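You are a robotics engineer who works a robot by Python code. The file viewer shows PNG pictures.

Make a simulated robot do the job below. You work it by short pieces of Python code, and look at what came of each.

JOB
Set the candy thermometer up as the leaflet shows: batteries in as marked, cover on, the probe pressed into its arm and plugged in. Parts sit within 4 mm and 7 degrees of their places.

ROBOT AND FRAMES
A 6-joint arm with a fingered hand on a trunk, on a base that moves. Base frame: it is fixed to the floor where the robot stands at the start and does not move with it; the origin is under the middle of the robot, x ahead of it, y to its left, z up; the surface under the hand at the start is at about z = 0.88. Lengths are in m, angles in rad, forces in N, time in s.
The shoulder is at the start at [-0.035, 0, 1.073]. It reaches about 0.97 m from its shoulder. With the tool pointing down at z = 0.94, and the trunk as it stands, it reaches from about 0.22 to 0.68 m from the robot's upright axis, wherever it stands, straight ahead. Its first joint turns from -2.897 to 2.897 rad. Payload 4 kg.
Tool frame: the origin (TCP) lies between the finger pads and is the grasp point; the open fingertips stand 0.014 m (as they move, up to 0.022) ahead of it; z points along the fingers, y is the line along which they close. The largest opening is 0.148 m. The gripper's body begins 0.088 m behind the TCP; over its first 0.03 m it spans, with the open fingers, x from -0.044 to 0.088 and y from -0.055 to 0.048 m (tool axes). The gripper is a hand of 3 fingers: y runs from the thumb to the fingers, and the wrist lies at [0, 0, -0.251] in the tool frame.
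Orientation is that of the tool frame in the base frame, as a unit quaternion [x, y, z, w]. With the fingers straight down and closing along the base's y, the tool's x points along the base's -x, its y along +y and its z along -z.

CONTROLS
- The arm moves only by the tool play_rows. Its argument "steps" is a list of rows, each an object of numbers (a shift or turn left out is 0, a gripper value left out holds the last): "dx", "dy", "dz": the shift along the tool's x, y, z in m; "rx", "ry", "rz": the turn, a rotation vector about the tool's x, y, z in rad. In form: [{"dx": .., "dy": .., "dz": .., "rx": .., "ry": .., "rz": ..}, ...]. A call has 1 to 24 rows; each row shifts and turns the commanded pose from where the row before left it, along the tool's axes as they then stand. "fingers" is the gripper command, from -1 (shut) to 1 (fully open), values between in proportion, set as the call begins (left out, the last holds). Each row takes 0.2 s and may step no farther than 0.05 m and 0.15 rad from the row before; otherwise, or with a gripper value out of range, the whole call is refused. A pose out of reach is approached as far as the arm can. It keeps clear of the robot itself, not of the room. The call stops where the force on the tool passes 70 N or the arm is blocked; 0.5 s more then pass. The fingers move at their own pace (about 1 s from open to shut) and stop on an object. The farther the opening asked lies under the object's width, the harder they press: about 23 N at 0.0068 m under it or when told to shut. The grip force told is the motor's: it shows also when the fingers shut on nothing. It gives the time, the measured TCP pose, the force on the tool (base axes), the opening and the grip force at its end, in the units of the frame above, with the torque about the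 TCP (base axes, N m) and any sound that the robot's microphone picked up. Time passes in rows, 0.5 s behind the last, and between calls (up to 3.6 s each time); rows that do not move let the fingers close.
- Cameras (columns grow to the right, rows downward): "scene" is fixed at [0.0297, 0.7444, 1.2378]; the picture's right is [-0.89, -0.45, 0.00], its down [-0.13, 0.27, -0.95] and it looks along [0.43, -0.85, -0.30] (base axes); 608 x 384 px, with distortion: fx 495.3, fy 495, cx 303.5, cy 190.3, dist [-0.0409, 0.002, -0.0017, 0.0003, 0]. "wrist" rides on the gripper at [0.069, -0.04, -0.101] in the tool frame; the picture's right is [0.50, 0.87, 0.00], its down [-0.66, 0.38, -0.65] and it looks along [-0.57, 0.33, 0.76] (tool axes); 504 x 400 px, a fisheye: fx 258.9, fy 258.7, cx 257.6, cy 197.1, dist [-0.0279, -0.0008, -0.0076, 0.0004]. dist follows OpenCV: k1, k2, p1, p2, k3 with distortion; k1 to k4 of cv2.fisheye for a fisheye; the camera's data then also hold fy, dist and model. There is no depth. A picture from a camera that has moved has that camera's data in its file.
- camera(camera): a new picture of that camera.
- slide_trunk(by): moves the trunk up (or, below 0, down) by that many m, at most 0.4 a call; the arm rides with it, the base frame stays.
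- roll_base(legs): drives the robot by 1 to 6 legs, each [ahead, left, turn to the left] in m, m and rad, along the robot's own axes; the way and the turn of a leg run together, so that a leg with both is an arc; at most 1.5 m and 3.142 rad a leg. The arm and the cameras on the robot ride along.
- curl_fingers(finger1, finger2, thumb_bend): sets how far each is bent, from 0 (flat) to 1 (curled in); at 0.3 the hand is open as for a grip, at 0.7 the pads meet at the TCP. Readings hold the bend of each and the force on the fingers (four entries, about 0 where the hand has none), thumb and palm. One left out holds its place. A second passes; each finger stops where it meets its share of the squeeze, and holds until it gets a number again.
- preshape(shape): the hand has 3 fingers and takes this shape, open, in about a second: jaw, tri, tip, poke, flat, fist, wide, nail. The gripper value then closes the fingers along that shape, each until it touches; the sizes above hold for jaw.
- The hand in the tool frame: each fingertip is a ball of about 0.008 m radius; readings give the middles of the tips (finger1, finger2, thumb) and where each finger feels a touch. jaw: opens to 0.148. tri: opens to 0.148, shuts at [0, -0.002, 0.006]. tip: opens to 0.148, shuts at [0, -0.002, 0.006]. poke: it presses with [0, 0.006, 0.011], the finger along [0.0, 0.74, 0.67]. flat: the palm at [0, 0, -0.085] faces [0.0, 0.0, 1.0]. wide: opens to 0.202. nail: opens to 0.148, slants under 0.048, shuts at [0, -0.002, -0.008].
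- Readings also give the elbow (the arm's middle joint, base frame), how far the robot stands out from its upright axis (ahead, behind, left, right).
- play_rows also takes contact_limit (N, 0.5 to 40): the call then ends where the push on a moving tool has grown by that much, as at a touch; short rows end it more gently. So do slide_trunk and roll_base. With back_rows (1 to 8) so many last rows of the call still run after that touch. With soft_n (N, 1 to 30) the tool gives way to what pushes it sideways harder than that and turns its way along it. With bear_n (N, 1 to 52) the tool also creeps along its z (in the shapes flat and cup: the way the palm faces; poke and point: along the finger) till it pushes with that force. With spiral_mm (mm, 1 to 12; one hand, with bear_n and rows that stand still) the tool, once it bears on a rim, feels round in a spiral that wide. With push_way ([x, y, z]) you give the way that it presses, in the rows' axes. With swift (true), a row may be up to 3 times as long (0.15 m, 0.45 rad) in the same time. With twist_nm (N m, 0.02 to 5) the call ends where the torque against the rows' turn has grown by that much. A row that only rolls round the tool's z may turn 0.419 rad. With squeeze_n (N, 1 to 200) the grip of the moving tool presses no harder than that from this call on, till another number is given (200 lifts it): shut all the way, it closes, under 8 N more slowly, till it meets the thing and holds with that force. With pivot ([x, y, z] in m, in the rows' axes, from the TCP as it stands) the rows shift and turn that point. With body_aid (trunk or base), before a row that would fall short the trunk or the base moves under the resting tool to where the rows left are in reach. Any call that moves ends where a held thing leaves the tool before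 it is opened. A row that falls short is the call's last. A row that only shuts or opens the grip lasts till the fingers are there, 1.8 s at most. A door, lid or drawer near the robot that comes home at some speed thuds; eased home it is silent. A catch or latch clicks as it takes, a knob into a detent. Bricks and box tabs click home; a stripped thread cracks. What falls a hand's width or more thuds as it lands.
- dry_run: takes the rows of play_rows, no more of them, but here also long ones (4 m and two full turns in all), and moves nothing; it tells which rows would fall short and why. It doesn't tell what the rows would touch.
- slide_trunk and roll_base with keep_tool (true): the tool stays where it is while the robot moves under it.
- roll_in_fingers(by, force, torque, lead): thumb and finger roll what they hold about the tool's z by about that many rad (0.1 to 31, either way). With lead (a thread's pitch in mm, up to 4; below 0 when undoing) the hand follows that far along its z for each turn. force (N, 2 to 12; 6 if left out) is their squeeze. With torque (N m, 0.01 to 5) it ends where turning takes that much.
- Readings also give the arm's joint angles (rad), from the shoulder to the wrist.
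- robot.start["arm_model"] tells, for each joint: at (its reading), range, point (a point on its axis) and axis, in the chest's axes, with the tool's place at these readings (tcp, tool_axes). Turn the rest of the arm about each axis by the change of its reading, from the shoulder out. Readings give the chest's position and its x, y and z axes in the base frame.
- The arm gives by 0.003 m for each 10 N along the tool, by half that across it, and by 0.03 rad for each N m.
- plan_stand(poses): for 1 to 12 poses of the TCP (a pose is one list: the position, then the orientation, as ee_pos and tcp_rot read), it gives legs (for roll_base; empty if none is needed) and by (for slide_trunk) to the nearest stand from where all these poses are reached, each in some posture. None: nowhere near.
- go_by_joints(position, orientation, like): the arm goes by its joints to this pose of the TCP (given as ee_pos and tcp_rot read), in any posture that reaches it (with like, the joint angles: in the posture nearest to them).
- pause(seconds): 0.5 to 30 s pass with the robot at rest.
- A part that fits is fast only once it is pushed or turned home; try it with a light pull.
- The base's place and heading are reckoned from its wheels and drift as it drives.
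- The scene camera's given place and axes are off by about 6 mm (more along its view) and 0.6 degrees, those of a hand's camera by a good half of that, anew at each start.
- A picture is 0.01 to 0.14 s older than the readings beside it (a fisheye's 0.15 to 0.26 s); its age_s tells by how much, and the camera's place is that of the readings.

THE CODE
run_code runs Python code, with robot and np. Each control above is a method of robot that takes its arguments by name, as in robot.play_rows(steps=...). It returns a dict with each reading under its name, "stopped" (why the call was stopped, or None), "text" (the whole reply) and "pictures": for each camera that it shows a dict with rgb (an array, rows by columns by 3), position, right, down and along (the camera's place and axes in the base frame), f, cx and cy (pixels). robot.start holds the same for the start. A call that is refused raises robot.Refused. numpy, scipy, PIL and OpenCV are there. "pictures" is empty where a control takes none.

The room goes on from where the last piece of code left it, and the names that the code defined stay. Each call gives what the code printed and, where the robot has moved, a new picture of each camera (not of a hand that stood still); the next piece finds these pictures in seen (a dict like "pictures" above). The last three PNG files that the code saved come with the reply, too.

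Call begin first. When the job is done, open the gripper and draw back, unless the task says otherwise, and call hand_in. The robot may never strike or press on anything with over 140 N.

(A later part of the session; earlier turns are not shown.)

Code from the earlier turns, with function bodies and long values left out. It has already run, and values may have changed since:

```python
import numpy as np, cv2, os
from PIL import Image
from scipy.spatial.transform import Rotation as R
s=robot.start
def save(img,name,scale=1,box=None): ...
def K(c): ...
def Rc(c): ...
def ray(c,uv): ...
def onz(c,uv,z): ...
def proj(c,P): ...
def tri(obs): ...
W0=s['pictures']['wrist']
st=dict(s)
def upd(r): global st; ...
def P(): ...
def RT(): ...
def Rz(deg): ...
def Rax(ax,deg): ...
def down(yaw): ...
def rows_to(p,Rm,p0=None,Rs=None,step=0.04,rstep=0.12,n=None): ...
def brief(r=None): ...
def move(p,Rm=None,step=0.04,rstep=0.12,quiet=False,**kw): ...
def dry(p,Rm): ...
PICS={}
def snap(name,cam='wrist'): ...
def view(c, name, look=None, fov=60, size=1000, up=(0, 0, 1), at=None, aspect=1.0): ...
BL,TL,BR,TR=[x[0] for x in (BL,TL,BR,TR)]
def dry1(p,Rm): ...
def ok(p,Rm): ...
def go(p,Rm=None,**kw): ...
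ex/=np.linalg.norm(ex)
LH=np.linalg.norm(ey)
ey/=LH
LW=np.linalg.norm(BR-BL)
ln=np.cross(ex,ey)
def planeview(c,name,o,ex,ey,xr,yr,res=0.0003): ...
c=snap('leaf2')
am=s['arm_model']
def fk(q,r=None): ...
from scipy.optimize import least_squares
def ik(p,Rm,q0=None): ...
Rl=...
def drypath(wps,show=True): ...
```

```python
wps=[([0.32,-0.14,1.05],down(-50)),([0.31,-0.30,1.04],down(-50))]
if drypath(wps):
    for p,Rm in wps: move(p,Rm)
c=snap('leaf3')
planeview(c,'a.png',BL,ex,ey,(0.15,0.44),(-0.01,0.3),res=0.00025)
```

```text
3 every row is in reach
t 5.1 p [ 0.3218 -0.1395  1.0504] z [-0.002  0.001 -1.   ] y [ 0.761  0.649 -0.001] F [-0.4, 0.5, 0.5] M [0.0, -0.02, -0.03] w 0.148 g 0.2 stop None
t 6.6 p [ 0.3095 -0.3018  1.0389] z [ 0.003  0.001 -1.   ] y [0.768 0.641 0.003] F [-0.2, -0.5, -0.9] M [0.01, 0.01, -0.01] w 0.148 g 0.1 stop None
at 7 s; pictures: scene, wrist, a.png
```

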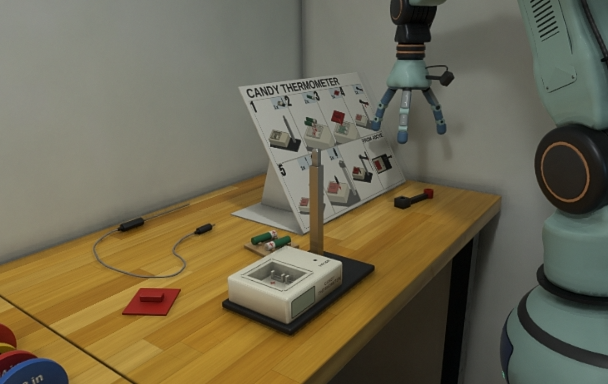

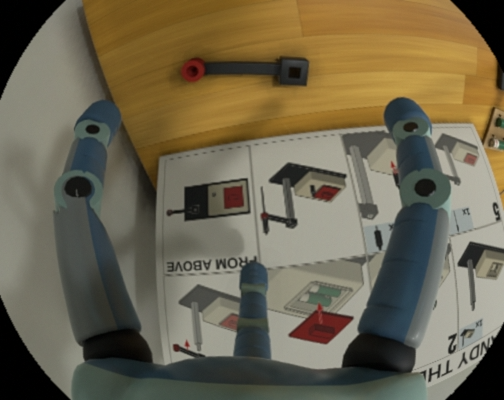

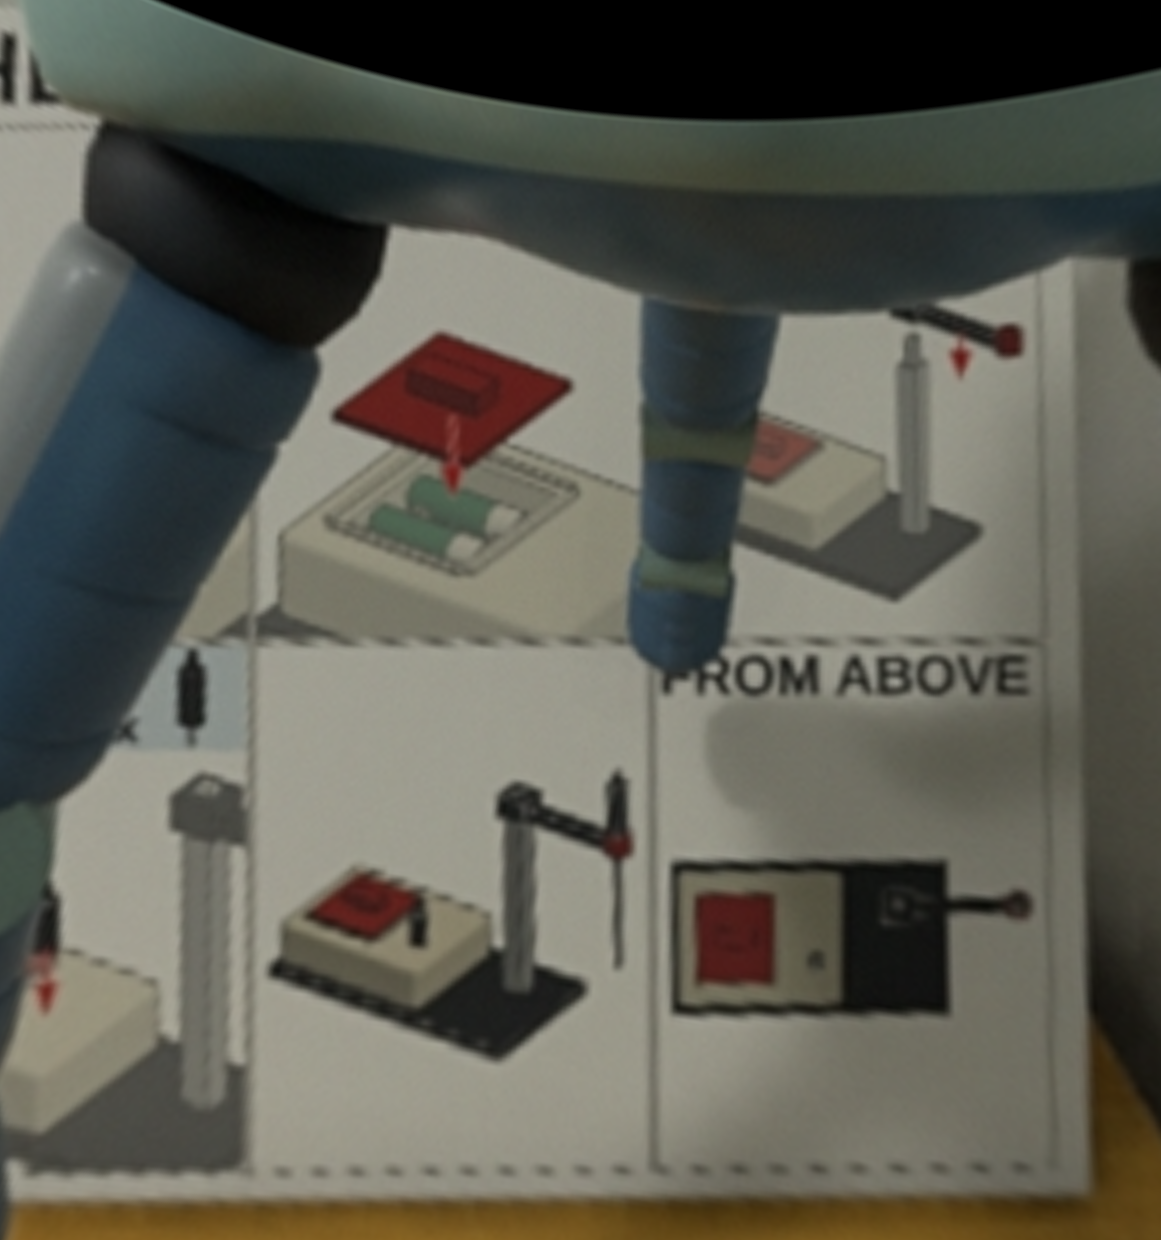

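```python
def topview(c,name,center,z,half=0.06,res=0.00015,yaw=0,half2=None):
    # picture: up = +x (rotated by yaw), left = +y
    a=Rz(yaw);e_up=a@np.array([1,0,0.]);e_r=a@np.array([0,-1,0.])
    h2=half2 or half
    return planeview(c,name,[center[0],center[1],z],e_r,e_up,(-half,half),(-h2,h2),res)
snap('arm0')
go([0.27,-0.31,0.97],down(-50));snap('arm1')
go([0.26,-0.33,0.97],down(-110));snap('arm2')
go([0.27,-0.28,0.97],down(10));snap('arm3')
ims=[PICS[k]['rgb'] for k in ('arm1','arm2','arm3')]
save(np.hstack(ims),'a.png',1.3)
view(PICS['arm1'],'b.png',at=[0.28,-0.31,0.89],fov=50,size=1200,aspect=0.5)
```

```text
t 7.5 p [ 0.2706 -0.3091  0.9709] z [ 0.004  0.    -1.   ] y [0.768 0.641 0.004] F [-0.5, 0.1, -0.7] M [-0.01, -0.04, 0.03] w 0.148 g 0.0 stop None
t 9.6 p [ 0.2581 -0.3297  0.9698] z [-0.004  0.002 -1.   ] y [ 0.94  -0.341 -0.004] F [0.2, 0.2, -0.5] M [-0.03, 0.02, 0.01] w 0.148 g 0.0 stop None
t 13.6 p [ 0.2685 -0.2802  0.9683] z [ 0.    -0.002 -1.   ] y [-0.177  0.984 -0.002] F [-0.1, 1.2, -0.8] M [0.02, 0.0, -0.02] w 0.148 g 0.2 stop None
at 14 s; pictures: scene, wrist, a.png, b.png
```

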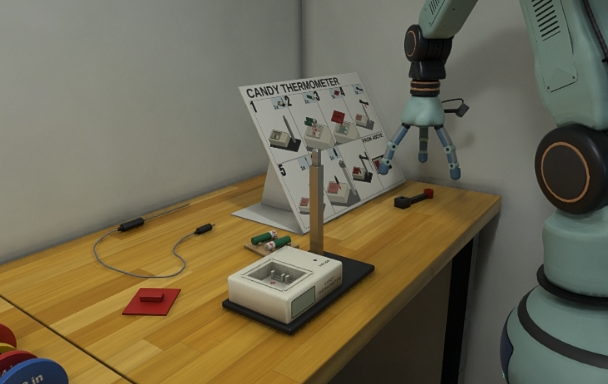

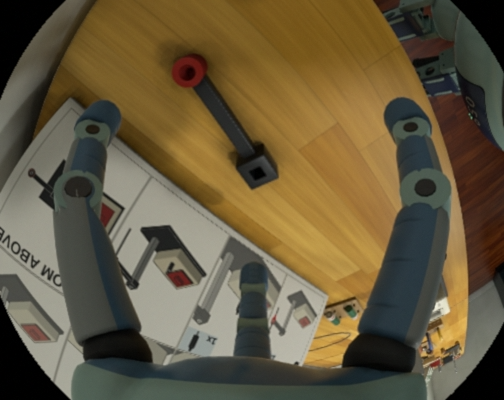

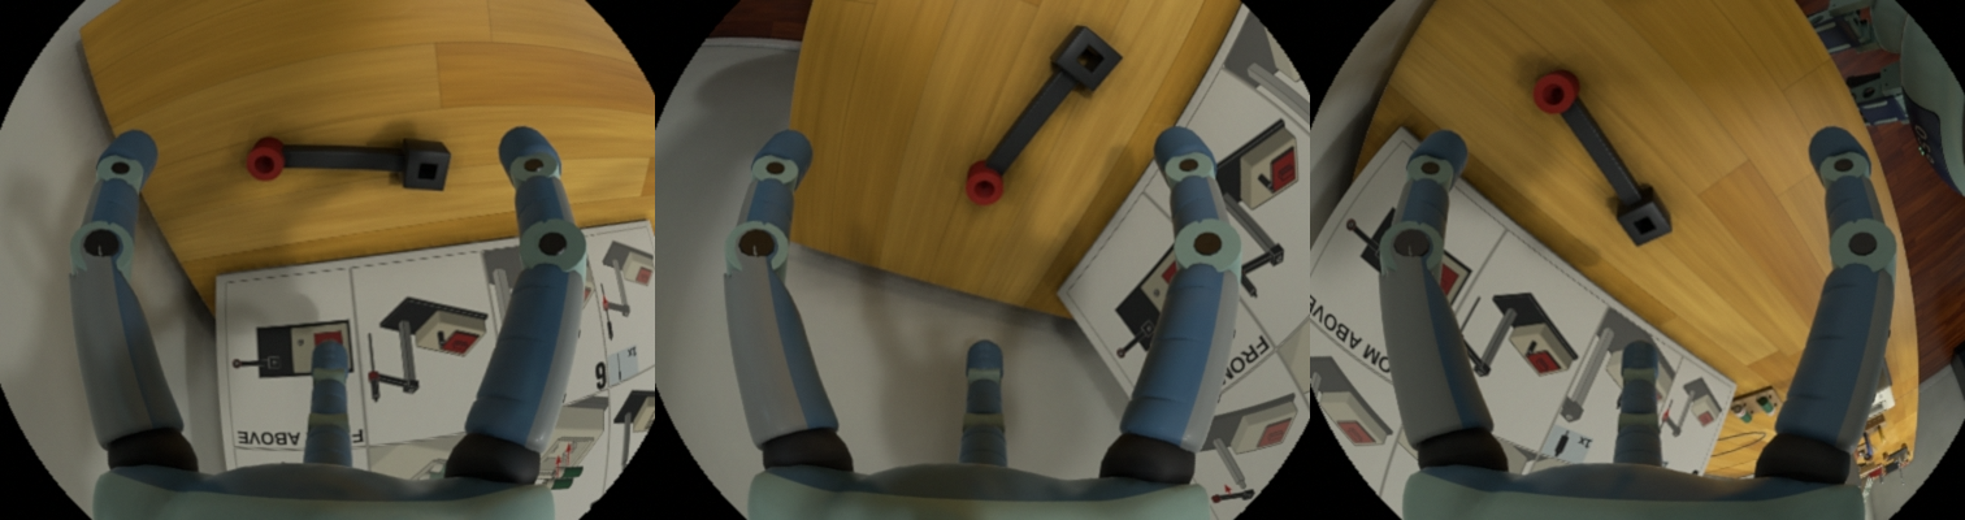

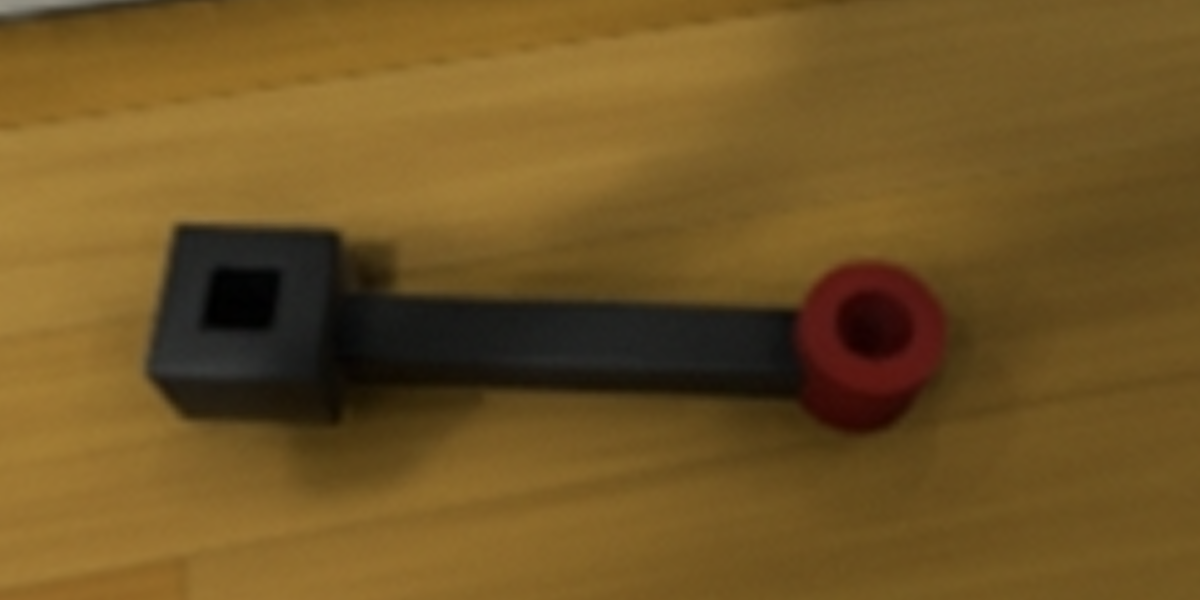

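```python
def path(wps,**kw):
    if not drypath(wps,show=False):
        drypath(wps); raise RuntimeError('path not reachable')
    for p,Rm in wps:
        r=move(p,Rm,quiet=True,**kw)
        if r['stopped']: brief(); raise RuntimeError('stopped')
    brief()
path([([0.32,-0.14,1.04],down(0)),([0.38,-0.08,1.14],down(0))]);snap('u0')
path([([0.42,0.10,1.14],down(0))]);snap('u1')
path([([0.40,0.24,1.14],down(0)),([0.38,0.24,1.0],down(0))]);snap('u2')
path([([0.36,0.24,1.0],down(-60))]);snap('u3')
path([([0.34,0.22,1.0],down(-120))]);snap('u4')
ims=[PICS[k]['rgb'] for k in ('u0','u1','u2','u3')]
save(np.vstack([np.hstack(ims[:2]),np.hstack(ims[2:])]),'a.png',1.6)
```

```text
t 16.4 p [ 0.3777 -0.0788  1.1456] z [-0.004  0.    -1.   ] y [ 0.002  1.    -0.   ] F [-0.1, 0.0, 1.0] M [-0.01, -0.03, -0.03] w 0.148 g 0.0 stop None
t 17.8 p [0.4176 0.0999 1.1348] z [-0.002 -0.002 -1.   ] y [ 0.004  1.    -0.002] F [0.3, 1.0, 0.0] M [-0.02, -0.04, -0.02] w 0.148 g 0.1 stop None
t 20.2 p [0.378  0.2403 0.9992] z [-0.002  0.004 -1.   ] y [-0.002  1.     0.004] F [-0.3, -0.7, 0.1] M [0.01, -0.01, 0.02] w 0.148 g 0.0 stop None
t 22.3 p [0.362  0.2414 1.0023] z [-0.004  0.    -1.   ] y [ 0.867  0.498 -0.004] F [1.1, -0.2, -0.2] M [0.0, 0.01, 0.01] w 0.148 g 0.1 stop None
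t 24.5 p [0.341  0.2222 0.9989] z [ 0.002  0.001 -1.   ] y [ 0.865 -0.502  0.001] F [0.7, 0.1, -0.2] M [0.02, 0.04, 0.04] w 0.148 g 0.1 stop None
at 24 s; pictures: scene, wrist, a.png
```

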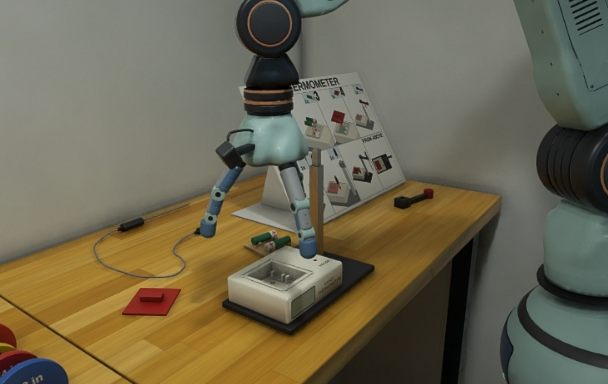

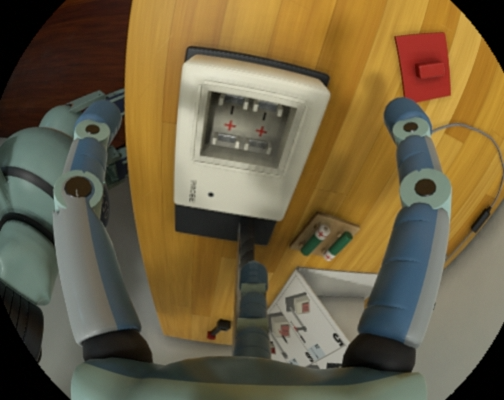

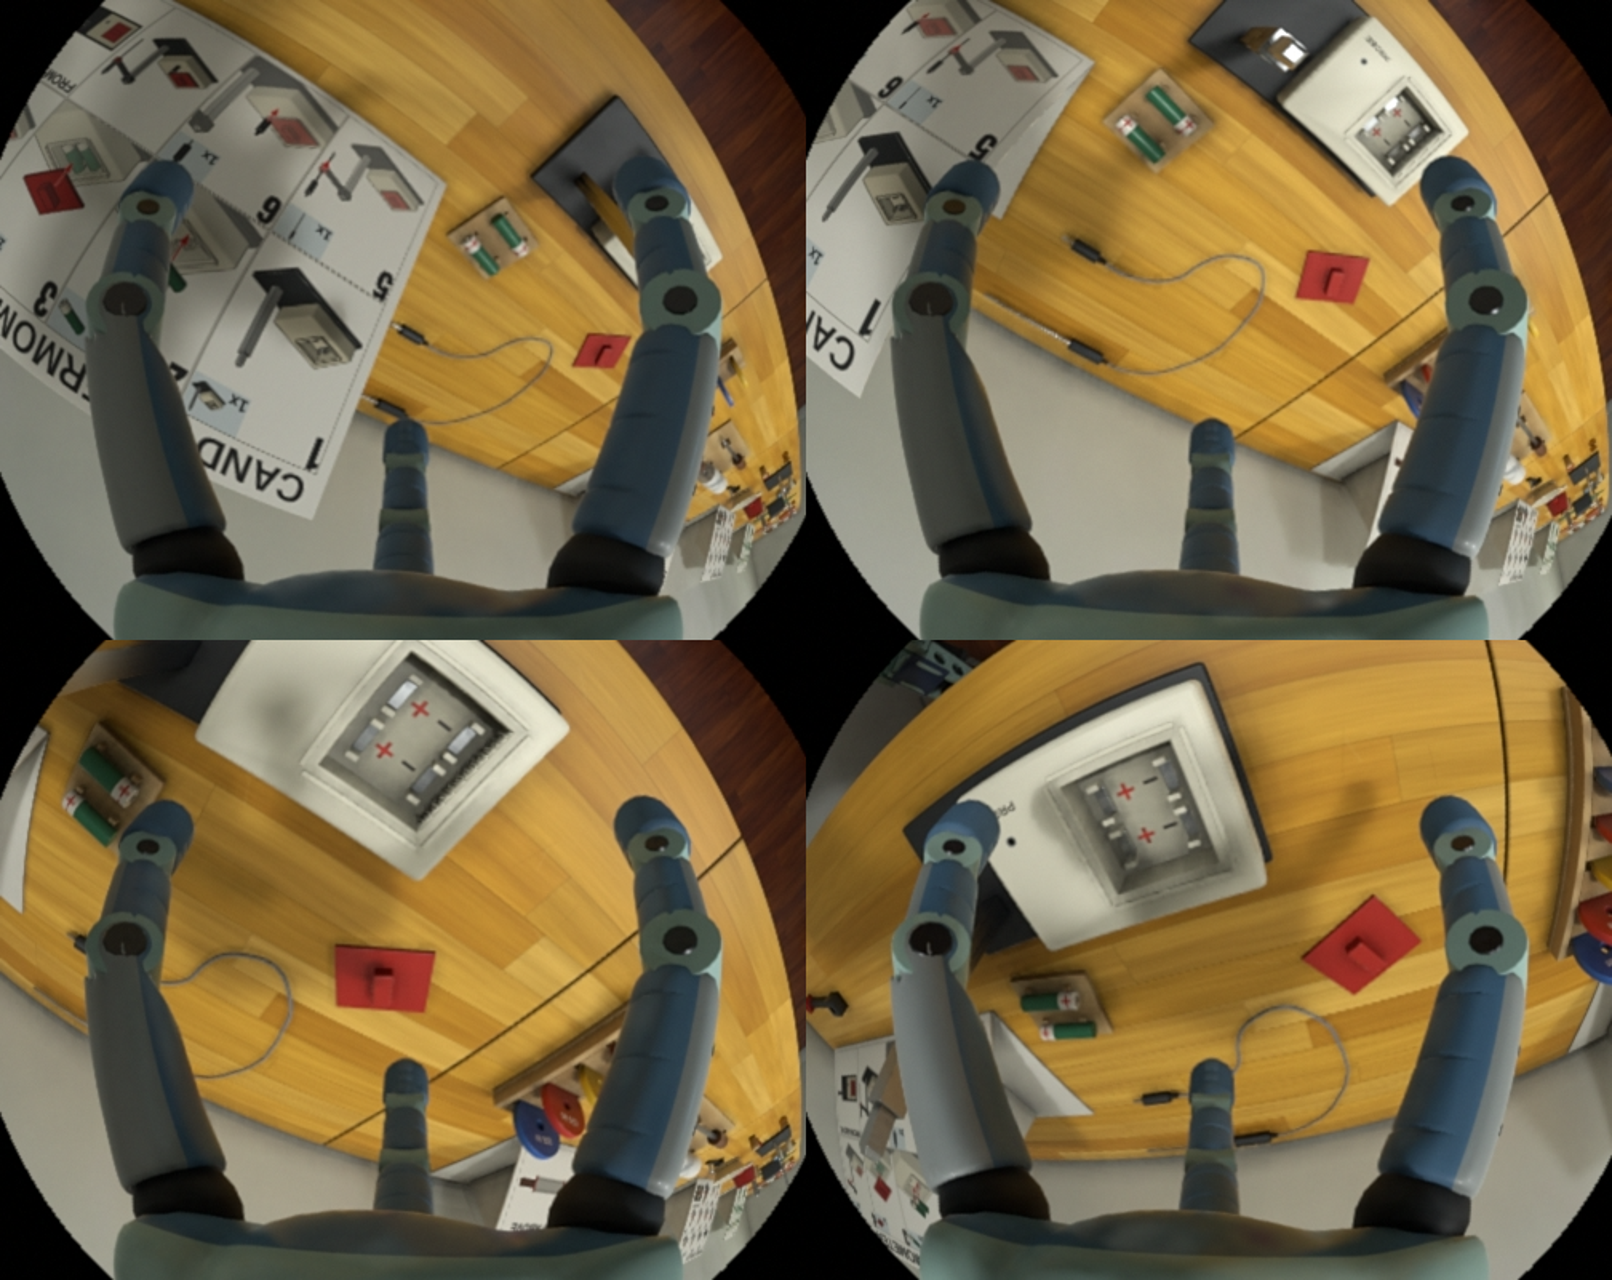

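```python
def settle(t=0.5): return upd(robot.pause(seconds=t))
def snap(name,cam='wrist',wait=True):
    if wait: settle()
    r=robot.camera(camera=cam); upd(r); c=dict(r['pictures'][cam]); c['tcp']=P(); c['Rt']=RT(); c['tips']=np.array(st['fingertips']); PICS[name]=c; return c
_move=move
def move(p,Rm=None,**kw):
    q=kw.pop('quiet',False)
    r=_move(p,Rm,quiet=True,**kw)
    if not r['stopped']: 
        settle()
    if not q: brief(r); 
    return r
brief();c=snap('u4');brief()
print(robot.camera(camera='wrist').keys())
print(RT().T@(c['position']-P()),RT().T@Rc(c))
path([([0.345,0.215,0.96],down(-120))]);snap('u5')
path([([0.345,0.23,0.96],down(-170))]);snap('u6')
path([([0.36,0.225,0.96],down(-30))]);snap('u7')
path([([0.345,0.235,0.96],down(40))]);snap('u8')
ims=[view(PICS[k],None,at=[0.345,0.225,0.91],fov=45,size=750) for k in ('u5','u6','u7','u8')]
save(np.vstack([np.hstack(ims[:2]),np.hstack(ims[2:])]),'a.png',1)
```

```text
t 24.5 p [0.341  0.2222 0.9989] z [ 0.002  0.001 -1.   ] y [ 0.865 -0.502  0.001] F [0.7, 0.1, -0.2] M [0.02, 0.04, 0.04] w 0.148 g 0.1 stop None
t 25.0 p [0.341  0.2223 0.999 ] z [ 0.003 -0.001 -1.   ] y [ 0.866 -0.5    0.003] F [0.4, -0.3, 0.6] M [-0.02, 0.03, -0.01] w 0.148 g 0.1 stop None
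dict_keys(['stopped', 'text', 'taken', 'pictures'])
[ 0.0685 -0.0397 -0.1022] [[ 0.5002 -0.6551 -0.5662]
 [ 0.8659  0.3786  0.3269]
 [ 0.0002 -0.6538  0.7566]]
t 26.1 p [0.3444 0.2151 0.9598] z [ 0.003 -0.001 -1.   ] y [ 0.866 -0.5    0.003] F [0.9, -0.4, 0.0] M [-0.02, -0.02, -0.04] w 0.148 g 0.0 stop None
t 29.1 p [0.3444 0.2288 0.9619] z [-0.001  0.006 -1.   ] y [ 0.175 -0.984 -0.006] F [-0.3, 0.0, -0.1] M [0.03, 0.01, 0.03] w 0.148 g 0.0 stop None
t 34.7 p [0.3594 0.2249 0.9584] z [-0.003 -0.005 -1.   ] y [ 0.5    0.866 -0.006] F [-0.7, 0.1, 1.0] M [0.01, -0.01, -0.01] w 0.148 g 0.1 stop None
t 38.2 p [0.345  0.2354 0.9604] z [ 0.001  0.003 -1.   ] y [-0.641  0.767  0.001] F [0.0, 0.2, 0.0] M [0.0, 0.01, 0.0] w 0.148 g 0.0 stop None
at 39 s; pictures: scene, wrist, a.png
```

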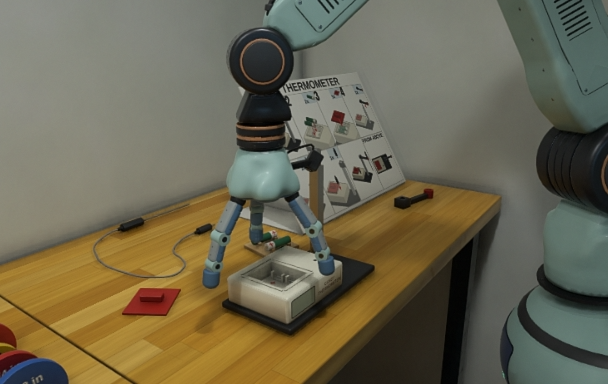

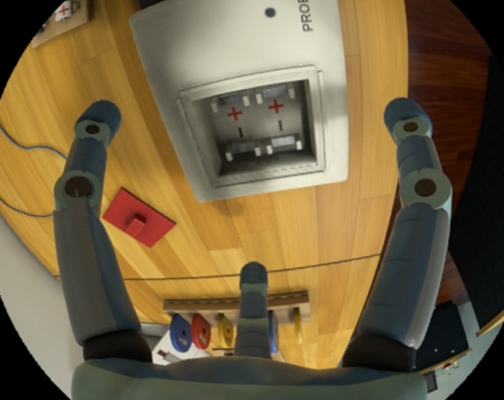

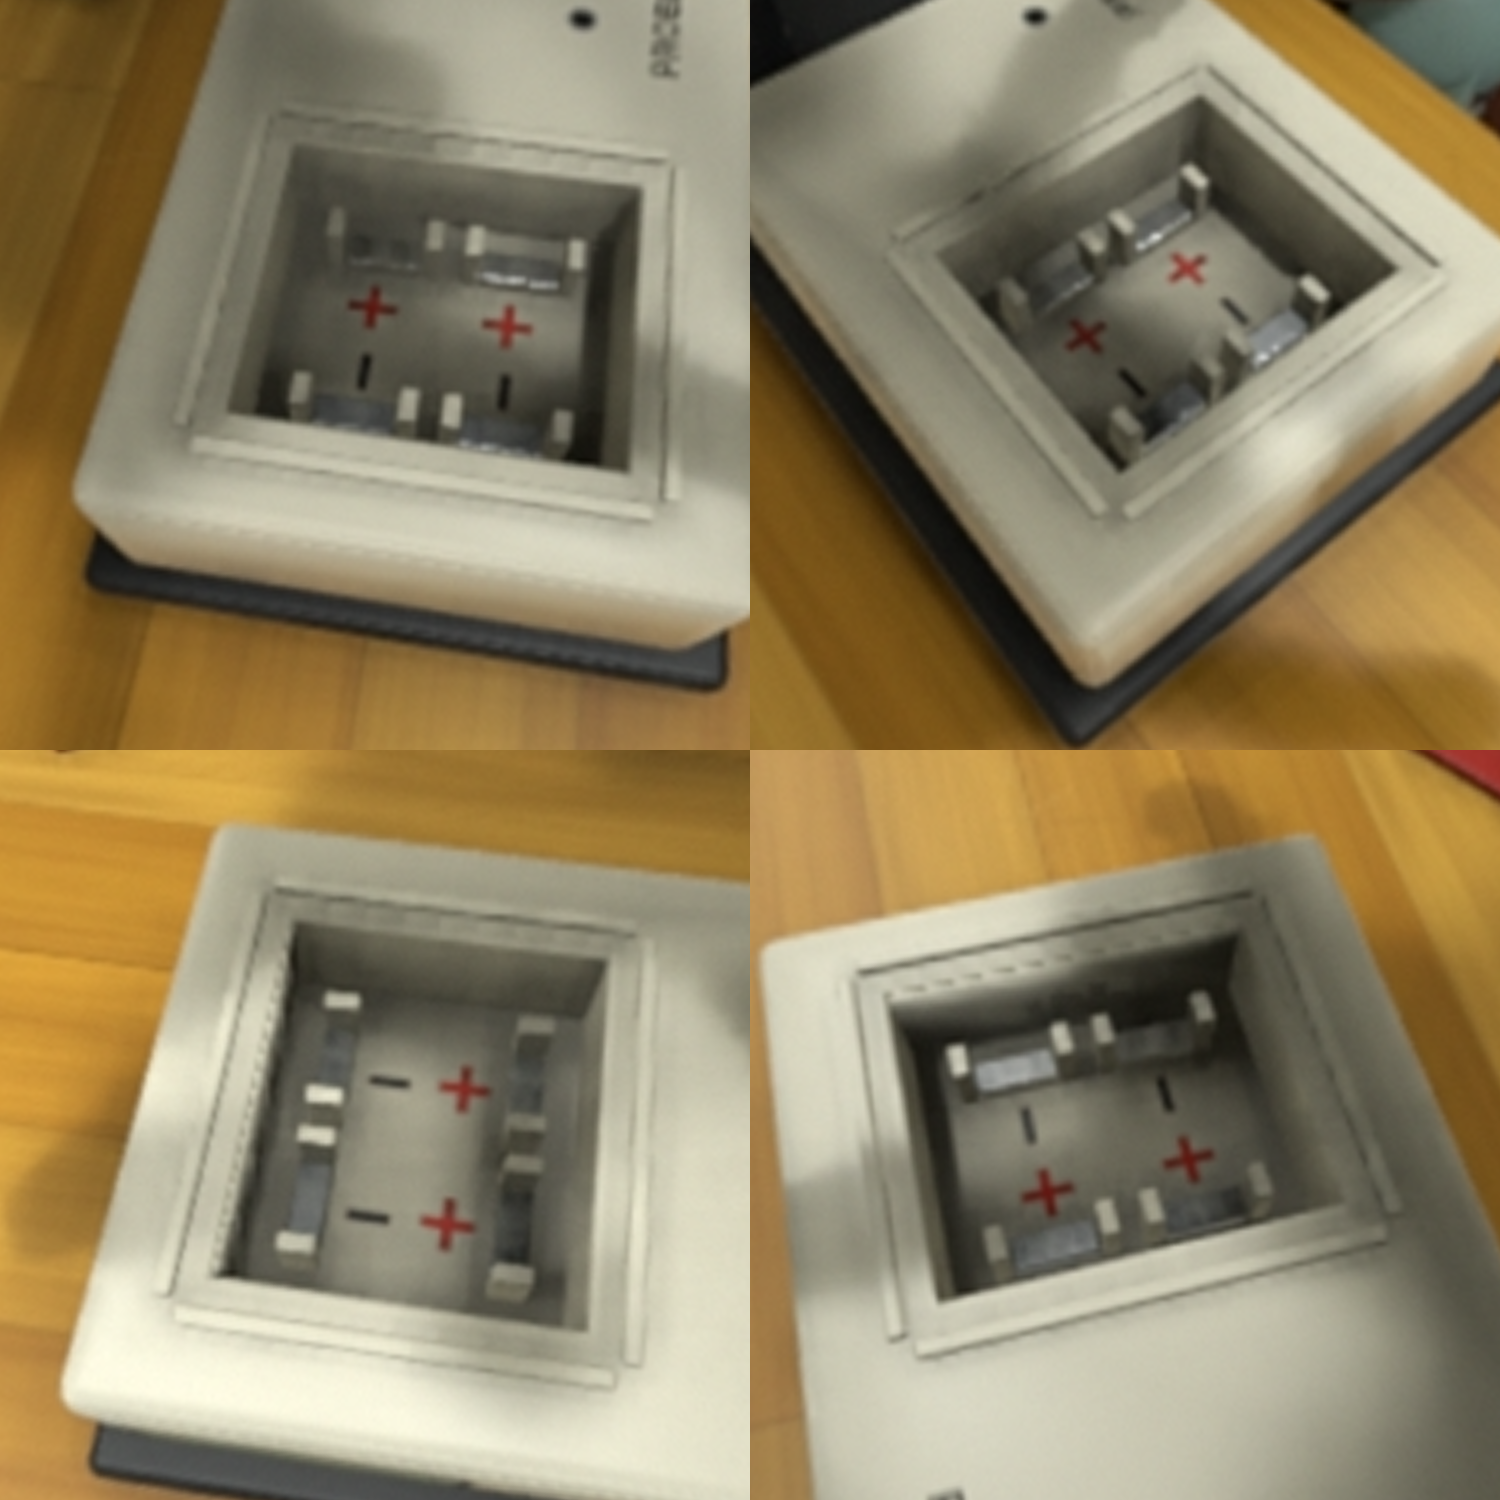

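```python
def vpix(c,uv,at,fov,size,aspect=1.0,up=(0,0,1)):
    z=np.array(at,float)-c['position'];z/=np.linalg.norm(z);x=np.cross(z,up);x/=np.linalg.norm(x);y=np.cross(z,x)
    W=size;H=int(size*aspect);f=W/2/np.tan(np.radians(fov/2))
    return proj(c,c['position']+((uv[0]-W/2)*x+(uv[1]-H/2)*y+f*z)/f)
names=['pA','pB','mA','mB','jack','cAp','cBp','cBm','cAm','p1','p2','p3','p4','m1','m2','m3','m4']
D={'u5':((0,0),[(373,307),(507,326),(365,371),(504,392),(582,19),(292,146),(642,186),(631,472),(228,412),(337,220),(436,235),(476,240),(577,253),(302,387),(408,404),(452,410),(563,425)]),
'u6':((750,0),[(1085,337),(1187,268),(1131,382),(1234,310),(1035,16),(936,261),(1201,97),(1398,268),(1122,470),(1011,293),(1091,244),(1122,224),(1196,179),(1125,421),(1208,365),(1240,344),(1315,291)]),
'u7':((0,750),[(464,1089),(447,1225),(389,1082),(368,1217),None,(608,960),(586,1332),(216,1275),(296,922),(537,1025),(526,1124),(523,1165),(513,1275),(342,1000),(324,1095),(317,1135),(295,1242)]),
'u8':((750,750),[(1188,1159),(1047,1193),(1165,1094),(1029,1125),None,(1345,1204),(939,1302),(889,1000),(1238,935),(1259,1177),(1151,1204),(1106,1215),(995,1243),(1201,1005),(1101,1028),(1061,1038),(957,1058)])}
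OBS=[]
for k,(off,L) in D.items():
    for n,uv in zip(names,L):
        if uv is not None: OBS.append((k,n,vpix(PICS[k],np.array(uv)-off,[0.345,0.225,0.91],45,750)))
PICS['w0']=dict(W0,tcp=np.array(s['ee_pos']),Rt=R.from_quat(s['tcp_rot']).as_matrix())
def blob(c,uv,kind,rad=5):
    im=c['rgb'].astype(float);u,v=uv
    for it in range(4):
        U,V=np.meshgrid(np.arange(int(u)-rad-1,int(u)+rad+3),np.arange(int(v)-rad-1,int(v)+rad+3))
        if U.min()<0 or V.min()<0 or U.max()>=im.shape[1] or V.max()>=im.shape[0]: return None
        p=im[V,U];m=np.hypot(U-u,V-v)<=rad
        f=(p[...,0]-p[...,1]) if kind=='red' else (-p.sum(-1) if kind=='dark' else p.sum(-1))
        lo=np.median(f[m]) if kind!='red' else np.percentile(f[m],20);w=np.clip(f-lo-0.25*(f[m].max()-lo),0,None)*m
        if w.sum()==0: return None
        u,v=(w*U).sum()/w.sum(),(w*V).sum()/w.sum()
    return np.array([u,v])
def pts0(OBS):
    out={}
    for n in dict.fromkeys(o[1] for o in OBS):
        ob=[(PICS[k],uv) for k,m,uv in OBS if m==n]
        if len(ob)>1: out[n]=tri(ob)
    return out
X0=pts0(OBS)
for n,(p,e) in X0.items(): print(n,p,e)
for k in ('w0','u1','u2','u3','u4'):
    for n,kind in (('pA','red'),('pB','red'),('jack','dark')):
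        uv=proj(PICS[k],X0[n][0]); b=blob(PICS[k],uv,kind,5 if k in('w0','u1') else 7); print(k,n,uv,b)
        if b is not None and not (k=='u2' and n=='jack'): OBS.append((k,n,b))
```

```text
pA [0.3479 0.2128 0.9161] [array([4. , 1.9]), array([5.2, 1.5]), array([ 5.5, -1.9]), array([ 5.7, -1. ])]
pB [0.3234 0.2168 0.9161] [array([3.5, 1.7]), array([5.2, 0.8]), array([ 6.1, -1.8]), array([ 5.7, -0.3])]
mA [0.3493 0.2258 0.9162] [array([4.2, 1.9]), array([5.5, 1.3]), array([ 5.5, -1.7]), array([ 5.6, -0.9])]
mB [0.3249 0.2299 0.9163] [array([4. , 1.7]), array([5.5, 0.7]), array([ 6.3, -1.5]), array([ 5.8, -0.4])]
jack [0.307  0.1653 0.9365] [array([ 0.1, -0.4]), array([0.1, 0.3])]
cAp [0.3617 0.1907 0.9344] [array([3.3, 2.3]), array([5.8, 2.2]), array([ 5.7, -2.5]), array([ 6.6, -1.6])]
cBp [0.3023 0.2006 0.9354] [array([3.7, 1.4]), array([5.3, 1. ]), array([ 7.5, -2.7]), array([7. , 0.1])]
cBm [0.3107 0.2513 0.9355] [array([5.3, 1.5]), array([6.3, 0.4]), array([ 8. , -1.5]), array([5.8, 0.2])]
cAm [0.3693 0.241  0.9343] [array([3.9, 2.6]), array([8. , 1.2]), array([ 5.5, -2.8]), array([5.3, 0.1])]
p1 [0.3543 0.2014 0.9271] [array([4. , 1.9]), array([4.9, 2.1]), array([ 5.6, -2. ]), array([ 6. , -1.7])]
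p2 [0.3368 0.2044 0.9267] [array([4. , 1.7]), array([5. , 1.6]), array([ 5.9, -1.9]), array([ 6.5, -1.1])]
p3 [0.3297 0.2056 0.9269] [array([3.9, 1.7]), array([5.2, 1.4]), array([ 6.3, -2. ]), array([ 6.3, -0.8])]
p4 [0.3123 0.2085 0.9268] [array([3.8, 1.2]), array([5.6, 1.2]), array([ 6.9, -2.3]), array([ 6.5, -0.1])]
m1 [0.3595 0.2338 0.9271] [array([4.8, 2.1]), array([5.8, 1.8]), array([ 5.8, -1.6]), array([ 5.5, -1.4])]
m2 [0.3422 0.2369 0.9268] [array([4.4, 1.7]), array([6.1, 1.4]), array([ 6.5, -1.6]), array([ 5.4, -0.9])]
m3 [0.3352 0.238  0.9266] [array([4.6, 1.4]), array([6.4, 1.5]), array([ 6.8, -1.7]), array([ 5.5, -0.6])]
m4 [0.3178 0.2411 0.9271] [array([4.5, 0.7]), array([6.1, 1.4]), array([ 7.3, -1.4]), array([ 5.2, -0.4])]
w0 pA [262.922   76.1724] [259.9934  76.9508]
w0 pB [274.5813  63.4634] [271.5408  63.9543]
w0 jack [246.825   37.1843] [240.4179  37.6113]
u1 pA [359.4567  79.8489] [356.4435  82.1958]
u1 pB [372.0766  68.0957] [369.269   70.0621]
u1 jack [354.8592  36.8245] [348.4375  37.997 ]
u2 pA [241.7481  67.8176] [239.9842  68.4511]
u2 pB [264.4763  42.0475] [262.3703  42.7109]
u2 jack [203.2844 -11.4757] None
u3 pA [215.5138 120.7056] [212.3311 121.4676]
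u3 pB [201.947   93.9935] [199.4489  94.3095]
u3 jack [132.26   123.4566] [127.9037 125.6702]
u4 pA [266.2718 128.3482] [262.7657 128.7888]
u4 pB [234.9068 123.9912] [231.1286 124.8389]
u4 jack [216.7473 191.5041] [215.8655 194.8141]
at 39 s; pictures: none, as the robot has not moved
```

```python
tn=np.mean([PICS[k]['Rt'].T@(PICS[k]['position']-PICS[k]['tcp']) for k in ('u4','u5','u6','u7','u8')],0)
Rn=R.from_matrix([PICS[k]['Rt'].T@Rc(PICS[k]) for k in ('u4','u5','u6','u7','u8')]).mean().as_matrix()
print(tn,Rn,[PICS[k]['Rt'].T@(PICS[k]['position']-PICS[k]['tcp'])-tn for k in ('u4','u5','u6','u7','u8','w0','u1','arm1')])
CAL=np.zeros(6)
def cal(c,x=None,dp=None):
    x=CAL if x is None else x
    if c['model']!='fisheye': return c
    M=Rc(c);pos=c['position']+M@x[:3];M=M@R.from_rotvec(x[3:6]).as_matrix()
    if dp is not None:
        pos=pos+dp[:3];M=R.from_rotvec(dp[3:]).as_matrix()@M
    d=dict(c);d['position']=pos;d['right'],d['down'],d['along']=M.T;return d
def ba(OBS,verbose=True):
    X0=pts0(OBS);ns=list(X0);ks=list(dict.fromkeys(o[0] for o in OBS))
    grp={k:([ns.index(n) for kk,n,uv in OBS if kk==k and n in X0],np.array([uv for kk,n,uv in OBS if kk==k and n in X0])) for k in ks}
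    def f(x):
        X=x[6+6*len(ks):].reshape(-1,3);res=[x[:3]/0.003,x[3:6]/0.006]
        for i,k in enumerate(ks):
            dp=x[6+6*i:12+6*i];c=cal(PICS[k],x[:6],dp)
            res+= [dp[:3]/0.0004,dp[3:]/0.002,((proj(c,X[grp[k][0]])-grp[k][1])/0.4).ravel()]
        return np.concatenate(res)
    x0=np.r_[CAL,np.zeros(6*len(ks)),np.array([X0[n][0] for n in ns]).ravel()]
    r=least_squares(f,x0,loss='soft_l1',x_scale=0.001)
    cov=np.linalg.pinv(r.jac.T@r.jac)
    print('cal',r.x[:6],'sd',np.sqrt(np.diag(cov))[:6],'rms',np.sqrt(np.mean(r.fun**2)))
    if verbose:
        for i,k in enumerate(ks): print(k,r.x[6+6*i:12+6*i])
    return r.x[:6],dict(zip(ns,r.x[6+6*len(ks):].reshape(-1,3)))
CAL,X=ba(OBS)
for n in X: print(n,X[n])
```

```text
[ 0.0687 -0.0397 -0.1009] [[ 0.4999 -0.6549 -0.5667]
 [ 0.8661  0.3785  0.3267]
 [ 0.0005 -0.6541  0.7564]] [array([-0.0003,  0.    , -0.0013]), array([0.0006, 0.0004, 0.0004]), array([ 0.0008, -0.0014,  0.0002]), array([-0.0007,  0.0006,  0.0003]), array([-0.0004,  0.0004,  0.0003]), array([0.0011, 0.0017, 0.0009]), array([-0.0004,  0.0007, -0.0014]), array([ 0.0009,  0.0016, -0.0002])]
cal [ 0.0024 -0.0001 -0.0004  0.002   0.0078 -0.0099] sd [0.0007 0.0021 0.0024 0.0031 0.0047 0.0053] rms 0.7299335706740542
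u5 [-0.0001 -0.0002  0.0003 -0.0017  0.0001 -0.0008]
u6 [-0.0001 -0.0003 -0.0001 -0.0002  0.0001  0.0005]
u7 [-0.0004  0.0008 -0.0001  0.0009  0.0011  0.0007]
u8 [ 0.0001 -0.      0.0001  0.0002 -0.0001 -0.0004]
w0 [ 0.      0.0002  0.      0.0019 -0.0001  0.0001]
u1 [-0.0001 -0.0001 -0.     -0.0005  0.0006  0.0004]
u2 [ 0.0006 -0.0004  0.0001 -0.0018 -0.0028 -0.0003]
u3 [ 0.      0.     -0.0001  0.0001  0.0003  0.0013]
u4 [ 0.      0.0003 -0.0001  0.0021 -0.0003 -0.0005]
pA [0.3487 0.2133 0.9148]
pB [0.3239 0.217  0.9148]
mA [0.35   0.2265 0.915 ]
mB [0.3252 0.2301 0.915 ]
jack [0.3095 0.1613 0.9343]
cAp [0.3632 0.1913 0.9331]
cBp [0.3028 0.2001 0.9342]
cBm [0.3103 0.2513 0.9345]
cAm [0.3699 0.2424 0.934 ]
p1 [0.3554 0.202  0.9259]
p2 [0.3377 0.2047 0.9254]
p3 [0.3305 0.2057 0.9256]
p4 [0.3128 0.2083 0.9255]
m1 [0.3601 0.2348 0.9261]
m2 [0.3425 0.2374 0.9257]
m3 [0.3354 0.2384 0.9256]
m4 [0.3177 0.2412 0.9261]
at 39 s; pictures: none, as the robot has not moved
```

```python
for i in range(4):
    settle();r=robot.camera(camera='wrist');c=r['pictures']['wrist']
    print(st['time'],P(),st['tcp_rot'],st['joint angles'],st['chest position'],c['position'],c['along'],RT().T@(c['position']-P()),fk(st['joint angles'])[0])
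print(r['text'],r['taken'])
r=upd(robot.play_rows(steps=[{}]));c=r['pictures'].get('wrist');print(P(),None if c is None else RT().T@(c['position']-P()))
print(r['text'])
```

```text
39.2 [0.345  0.2354 0.9604] [-0.34, 0.94, 0.001, 0.001] [-0.59, 0.202, 0.0, 1.953, -0.124, 0.845, -1.6] [-0.0639, -0.0004, 1.0773] [0.3175 0.1612 1.0607] [ 0.228   0.6157 -0.7543] [ 0.0683 -0.0393 -0.1005] [0.3455 0.235  0.9598]
39.8 [0.345  0.2354 0.9604] [-0.34, 0.94, 0.001, 0.001] [-0.59, 0.202, 0.0, 1.953, -0.124, 0.845, -1.6] [-0.0639, -0.0004, 1.0773] [0.3175 0.1612 1.0607] [ 0.228   0.6157 -0.7543] [ 0.0683 -0.0393 -0.1005] [0.3455 0.235  0.9598]
40.3 [0.345  0.2354 0.9604] [-0.34, 0.94, 0.001, 0.001] [-0.59, 0.202, 0.0, 1.953, -0.124, 0.843, -1.6] [-0.0639, -0.0004, 1.0773] [0.3175 0.1612 1.0607] [ 0.228   0.6157 -0.7543] [ 0.0683 -0.0393 -0.1005] [0.3459 0.2353 0.9598]
40.8 [0.345  0.2354 0.9604] [-0.34, 0.94, 0.001, 0.001] [-0.59, 0.202, 0.0, 1.953, -0.124, 0.845, -1.6] [-0.0639, -0.0004, 1.0773] [0.3175 0.1612 1.0607] [ 0.228   0.6157 -0.7543] [ 0.0683 -0.0393 -0.1005] [0.3455 0.235  0.9598]
taken 
[0.345  0.2354 0.9604] None
time: 41.0
ee_pos: [0.345, 0.2354, 0.9604]
tcp_rot: [-0.34, 0.94, 0.001, 0.001]
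ft_force: [-0.7, -0.4, -1.2]
mean force: [-0.39, 0.12, -0.15]
moment: [-0.07, 0.02, 0.01]
gripper_width: 0.148
grip_force: 0.0
shape: jaw
bend: [0.3, 0.3, 0.3]
finger forces: [0.0, 0.0, 0.0, 0.1, 0.0, 0.1]
fingertips: [[0.0711, 0.0413, 0.0054], [-0.0709, 0.0411, 0.006], [-0.0002, -0.0818, 0.0056]]
joint angles: [-0.59, 0.202, 0.0, 1.953, -0.124, 0.845, -1.6]
elbow: [0.1186, 0.0612, 1.4123]
joints allow a turn about the tool's z of: [4.538, -1.396]
trunk travel left (down, up): [-0.225, 0.092]
robot x, y, heading: [-0.0025, 0.0015, -0.001]
stands out: [0.41, 0.302, 0.353, 0.26]
chest position: [-0.0639, -0.0004, 1.0773]
chest axes: [[0.9857, 0.0, -0.1686], [0.0, 1.0, 0.0], [0.1686, 0.0, 0.9857]]
at 41 s; pictures: scene, wrist
```

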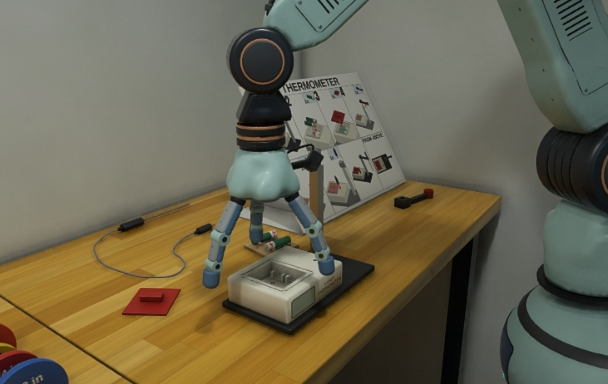

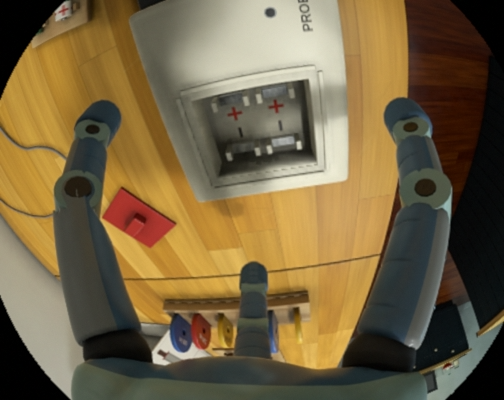

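```python
def snap(name,cam='wrist',wait=True):
    if wait: settle()
    r=robot.camera(camera=cam); c=dict(r['pictures'][cam]); c['tcp']=P(); c['Rt']=RT(); c['tips']=np.array(st['fingertips']); c['q']=st['joint angles']; c['fk']=fk(st['joint angles']); PICS[name]=c; return c
def fing(v,n=5,**kw):
    r=upd(robot.play_rows(steps=[{}]*n,fingers=float(v),**kw)); return r
def tips(): print('w',st['gripper_width'],'bend',st['bend'],'tips',st['fingertips'],'ff',st['finger forces'],'g',st['grip_force'])
path([([0.45,0.28,1.03],down(0))])
ims=[]
for shp in ('jaw','tip','nail'):
    upd(robot.preshape(shape=shp));print(shp)
    for v in (0,-0.4,-0.6,-0.8,-1):
        fing(v);print(v,end=' ');tips()
        if v in(-0.8,):
            ims.append((snap('f'+shp,wait=False)['rgb'],snap('fs'+shp,'scene',wait=False)['rgb']))
    fing(1)
save(np.hstack([i[0] for i in ims]),'a.png',1.2)
save(np.hstack([i[1][40:260,80:260] for i in ims]),'b.png',3)
```

```text
t 43.1 p [0.4513 0.2807 1.031 ] z [-0.     0.002 -1.   ] y [-0.004  1.     0.002] F [-1.3, -0.1, -0.3] M [0.0, -0.01, 0.01] w 0.148 g 0.1 stop None
jaw
0 w 0.0741 bend [0.5, 0.5, 0.5] tips [[0.0393, 0.0226, 0.0057], [-0.0397, 0.0234, 0.0061], [0.0007, -0.0448, 0.0065]] ff [0.1, 0.0, 0.0, 0.0, 0.0, 0.0] g 0.0
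-0.4 w 0.0449 bend [0.58, 0.58, 0.58] tips [[0.0258, 0.0158, 0.0059], [-0.0267, 0.0148, 0.0064], [-0.0003, -0.0299, 0.0054]] ff [0.0, 0.1, 0.0, 0.0, 0.0, 0.0] g 0.0
-0.6 w 0.0284 bend [0.62, 0.62, 0.62] tips [[0.0188, 0.011, 0.006], [-0.0192, 0.0113, 0.0068], [-0.0001, -0.0233, 0.0057]] ff [0.1, 0.1, 0.1, 0.0, 0.0, 0.0] g 0.0
-0.8 w 0.0144 bend [0.66, 0.67, 0.66] tips [[0.0143, 0.0081, 0.0054], [-0.0131, 0.0066, 0.0049], [0.0, -0.0149, 0.0064]] ff [0.0, 0.0, 0.0, 0.0, 0.1, 0.1] g 0.1
-1 w 0.0 bend [0.7, 0.71, 0.7] tips [[0.0046, 0.0033, 0.0066], [-0.0046, 0.0029, 0.0054], [0.0001, -0.0052, 0.0065]] ff [0.1, 0.0, 0.0, 0.0, 0.1, 0.0] g 22.8
tip
0 w 0.0738 bend [0.5, 0.5, 0.5] tips [[0.0393, 0.0236, 0.0057], [-0.0391, 0.0221, 0.0063], [0.0003, -0.0446, 0.0066]] ff [0.0, 0.0, 0.0, 0.0, 0.0, 0.1] g 0.0
-0.4 w 0.0441 bend [0.58, 0.58, 0.58] tips [[0.0251, 0.0151, 0.0065], [-0.0259, 0.0157, 0.0061], [0.0002, -0.0307, 0.0066]] ff [0.0, 0.0, 0.0, 0.1, 0.0, 0.0] g 0.1
-0.6 w 0.0294 bend [0.62, 0.62, 0.62] tips [[0.0188, 0.0106, 0.0062], [-0.0199, 0.0116, 0.0062], [0.0005, -0.0231, 0.0062]] ff [0.1, 0.1, 0.0, 0.0, 0.0, 0.0] g 0.1
-0.8 w 0.0146 bend [0.66, 0.66, 0.66] tips [[0.0124, 0.0071, 0.0064], [-0.0133, 0.0065, 0.0065], [-0.0004, -0.0144, 0.0061]] ff [0.0, 0.1, 0.0, 0.1, 0.1, 0.1] g 0.0
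-1 w 0.0002 bend [0.71, 0.71, 0.7] tips [[0.0055, 0.003, 0.0063], [-0.0052, 0.0026, 0.0065], [-0.0006, -0.0057, 0.0065]] ff [0.0, 0.1, 0.0, 0.1, 0.0, 0.0] g 23.0
nail
0 w 0.0726 bend [0.5, 0.5, 0.5] tips [[0.039, 0.0216, 0.0062], [-0.0391, 0.022, 0.0055], [-0.0001, -0.0448, 0.0062]] ff [0.0, 0.1, 0.1, 0.0, 0.0, 0.1] g 0.1
-0.4 w 0.0427 bend [0.62, 0.62, 0.51] tips [[0.0257, 0.0155, -0.0075], [-0.0259, 0.0146, -0.0079], [0.0, -0.0304, -0.008]] ff [0.0, 0.0, 0.1, 0.1, 0.1, 0.1] g 0.1
-0.6 w 0.0283 bend [0.67, 0.67, 0.55] tips [[0.0191, 0.0116, -0.0079], [-0.0192, 0.0106, -0.0082], [-0.0001, -0.0226, -0.0075]] ff [0.1, 0.0, 0.0, 0.0, 0.0, 0.0] g 0.0
-0.8 w 0.014 bend [0.71, 0.71, 0.6] tips [[0.013, 0.0087, -0.0083], [-0.013, 0.0068, -0.008], [0.0004, -0.016, -0.0075]] ff [0.0, 0.0, 0.0, 0.0, 0.1, 0.0] g 0.0
-1 w 0.0 bend [0.75, 0.75, 0.65] tips [[0.006, 0.0037, -0.0079], [-0.005, 0.0038, -0.0084], [-0.0006, -0.0055, -0.0093]] ff [0.0, 0.0, 0.1, 0.0, 0.1, 0.0] g 23.1
at 81 s; pictures: scene, wrist, a.png, b.png
```

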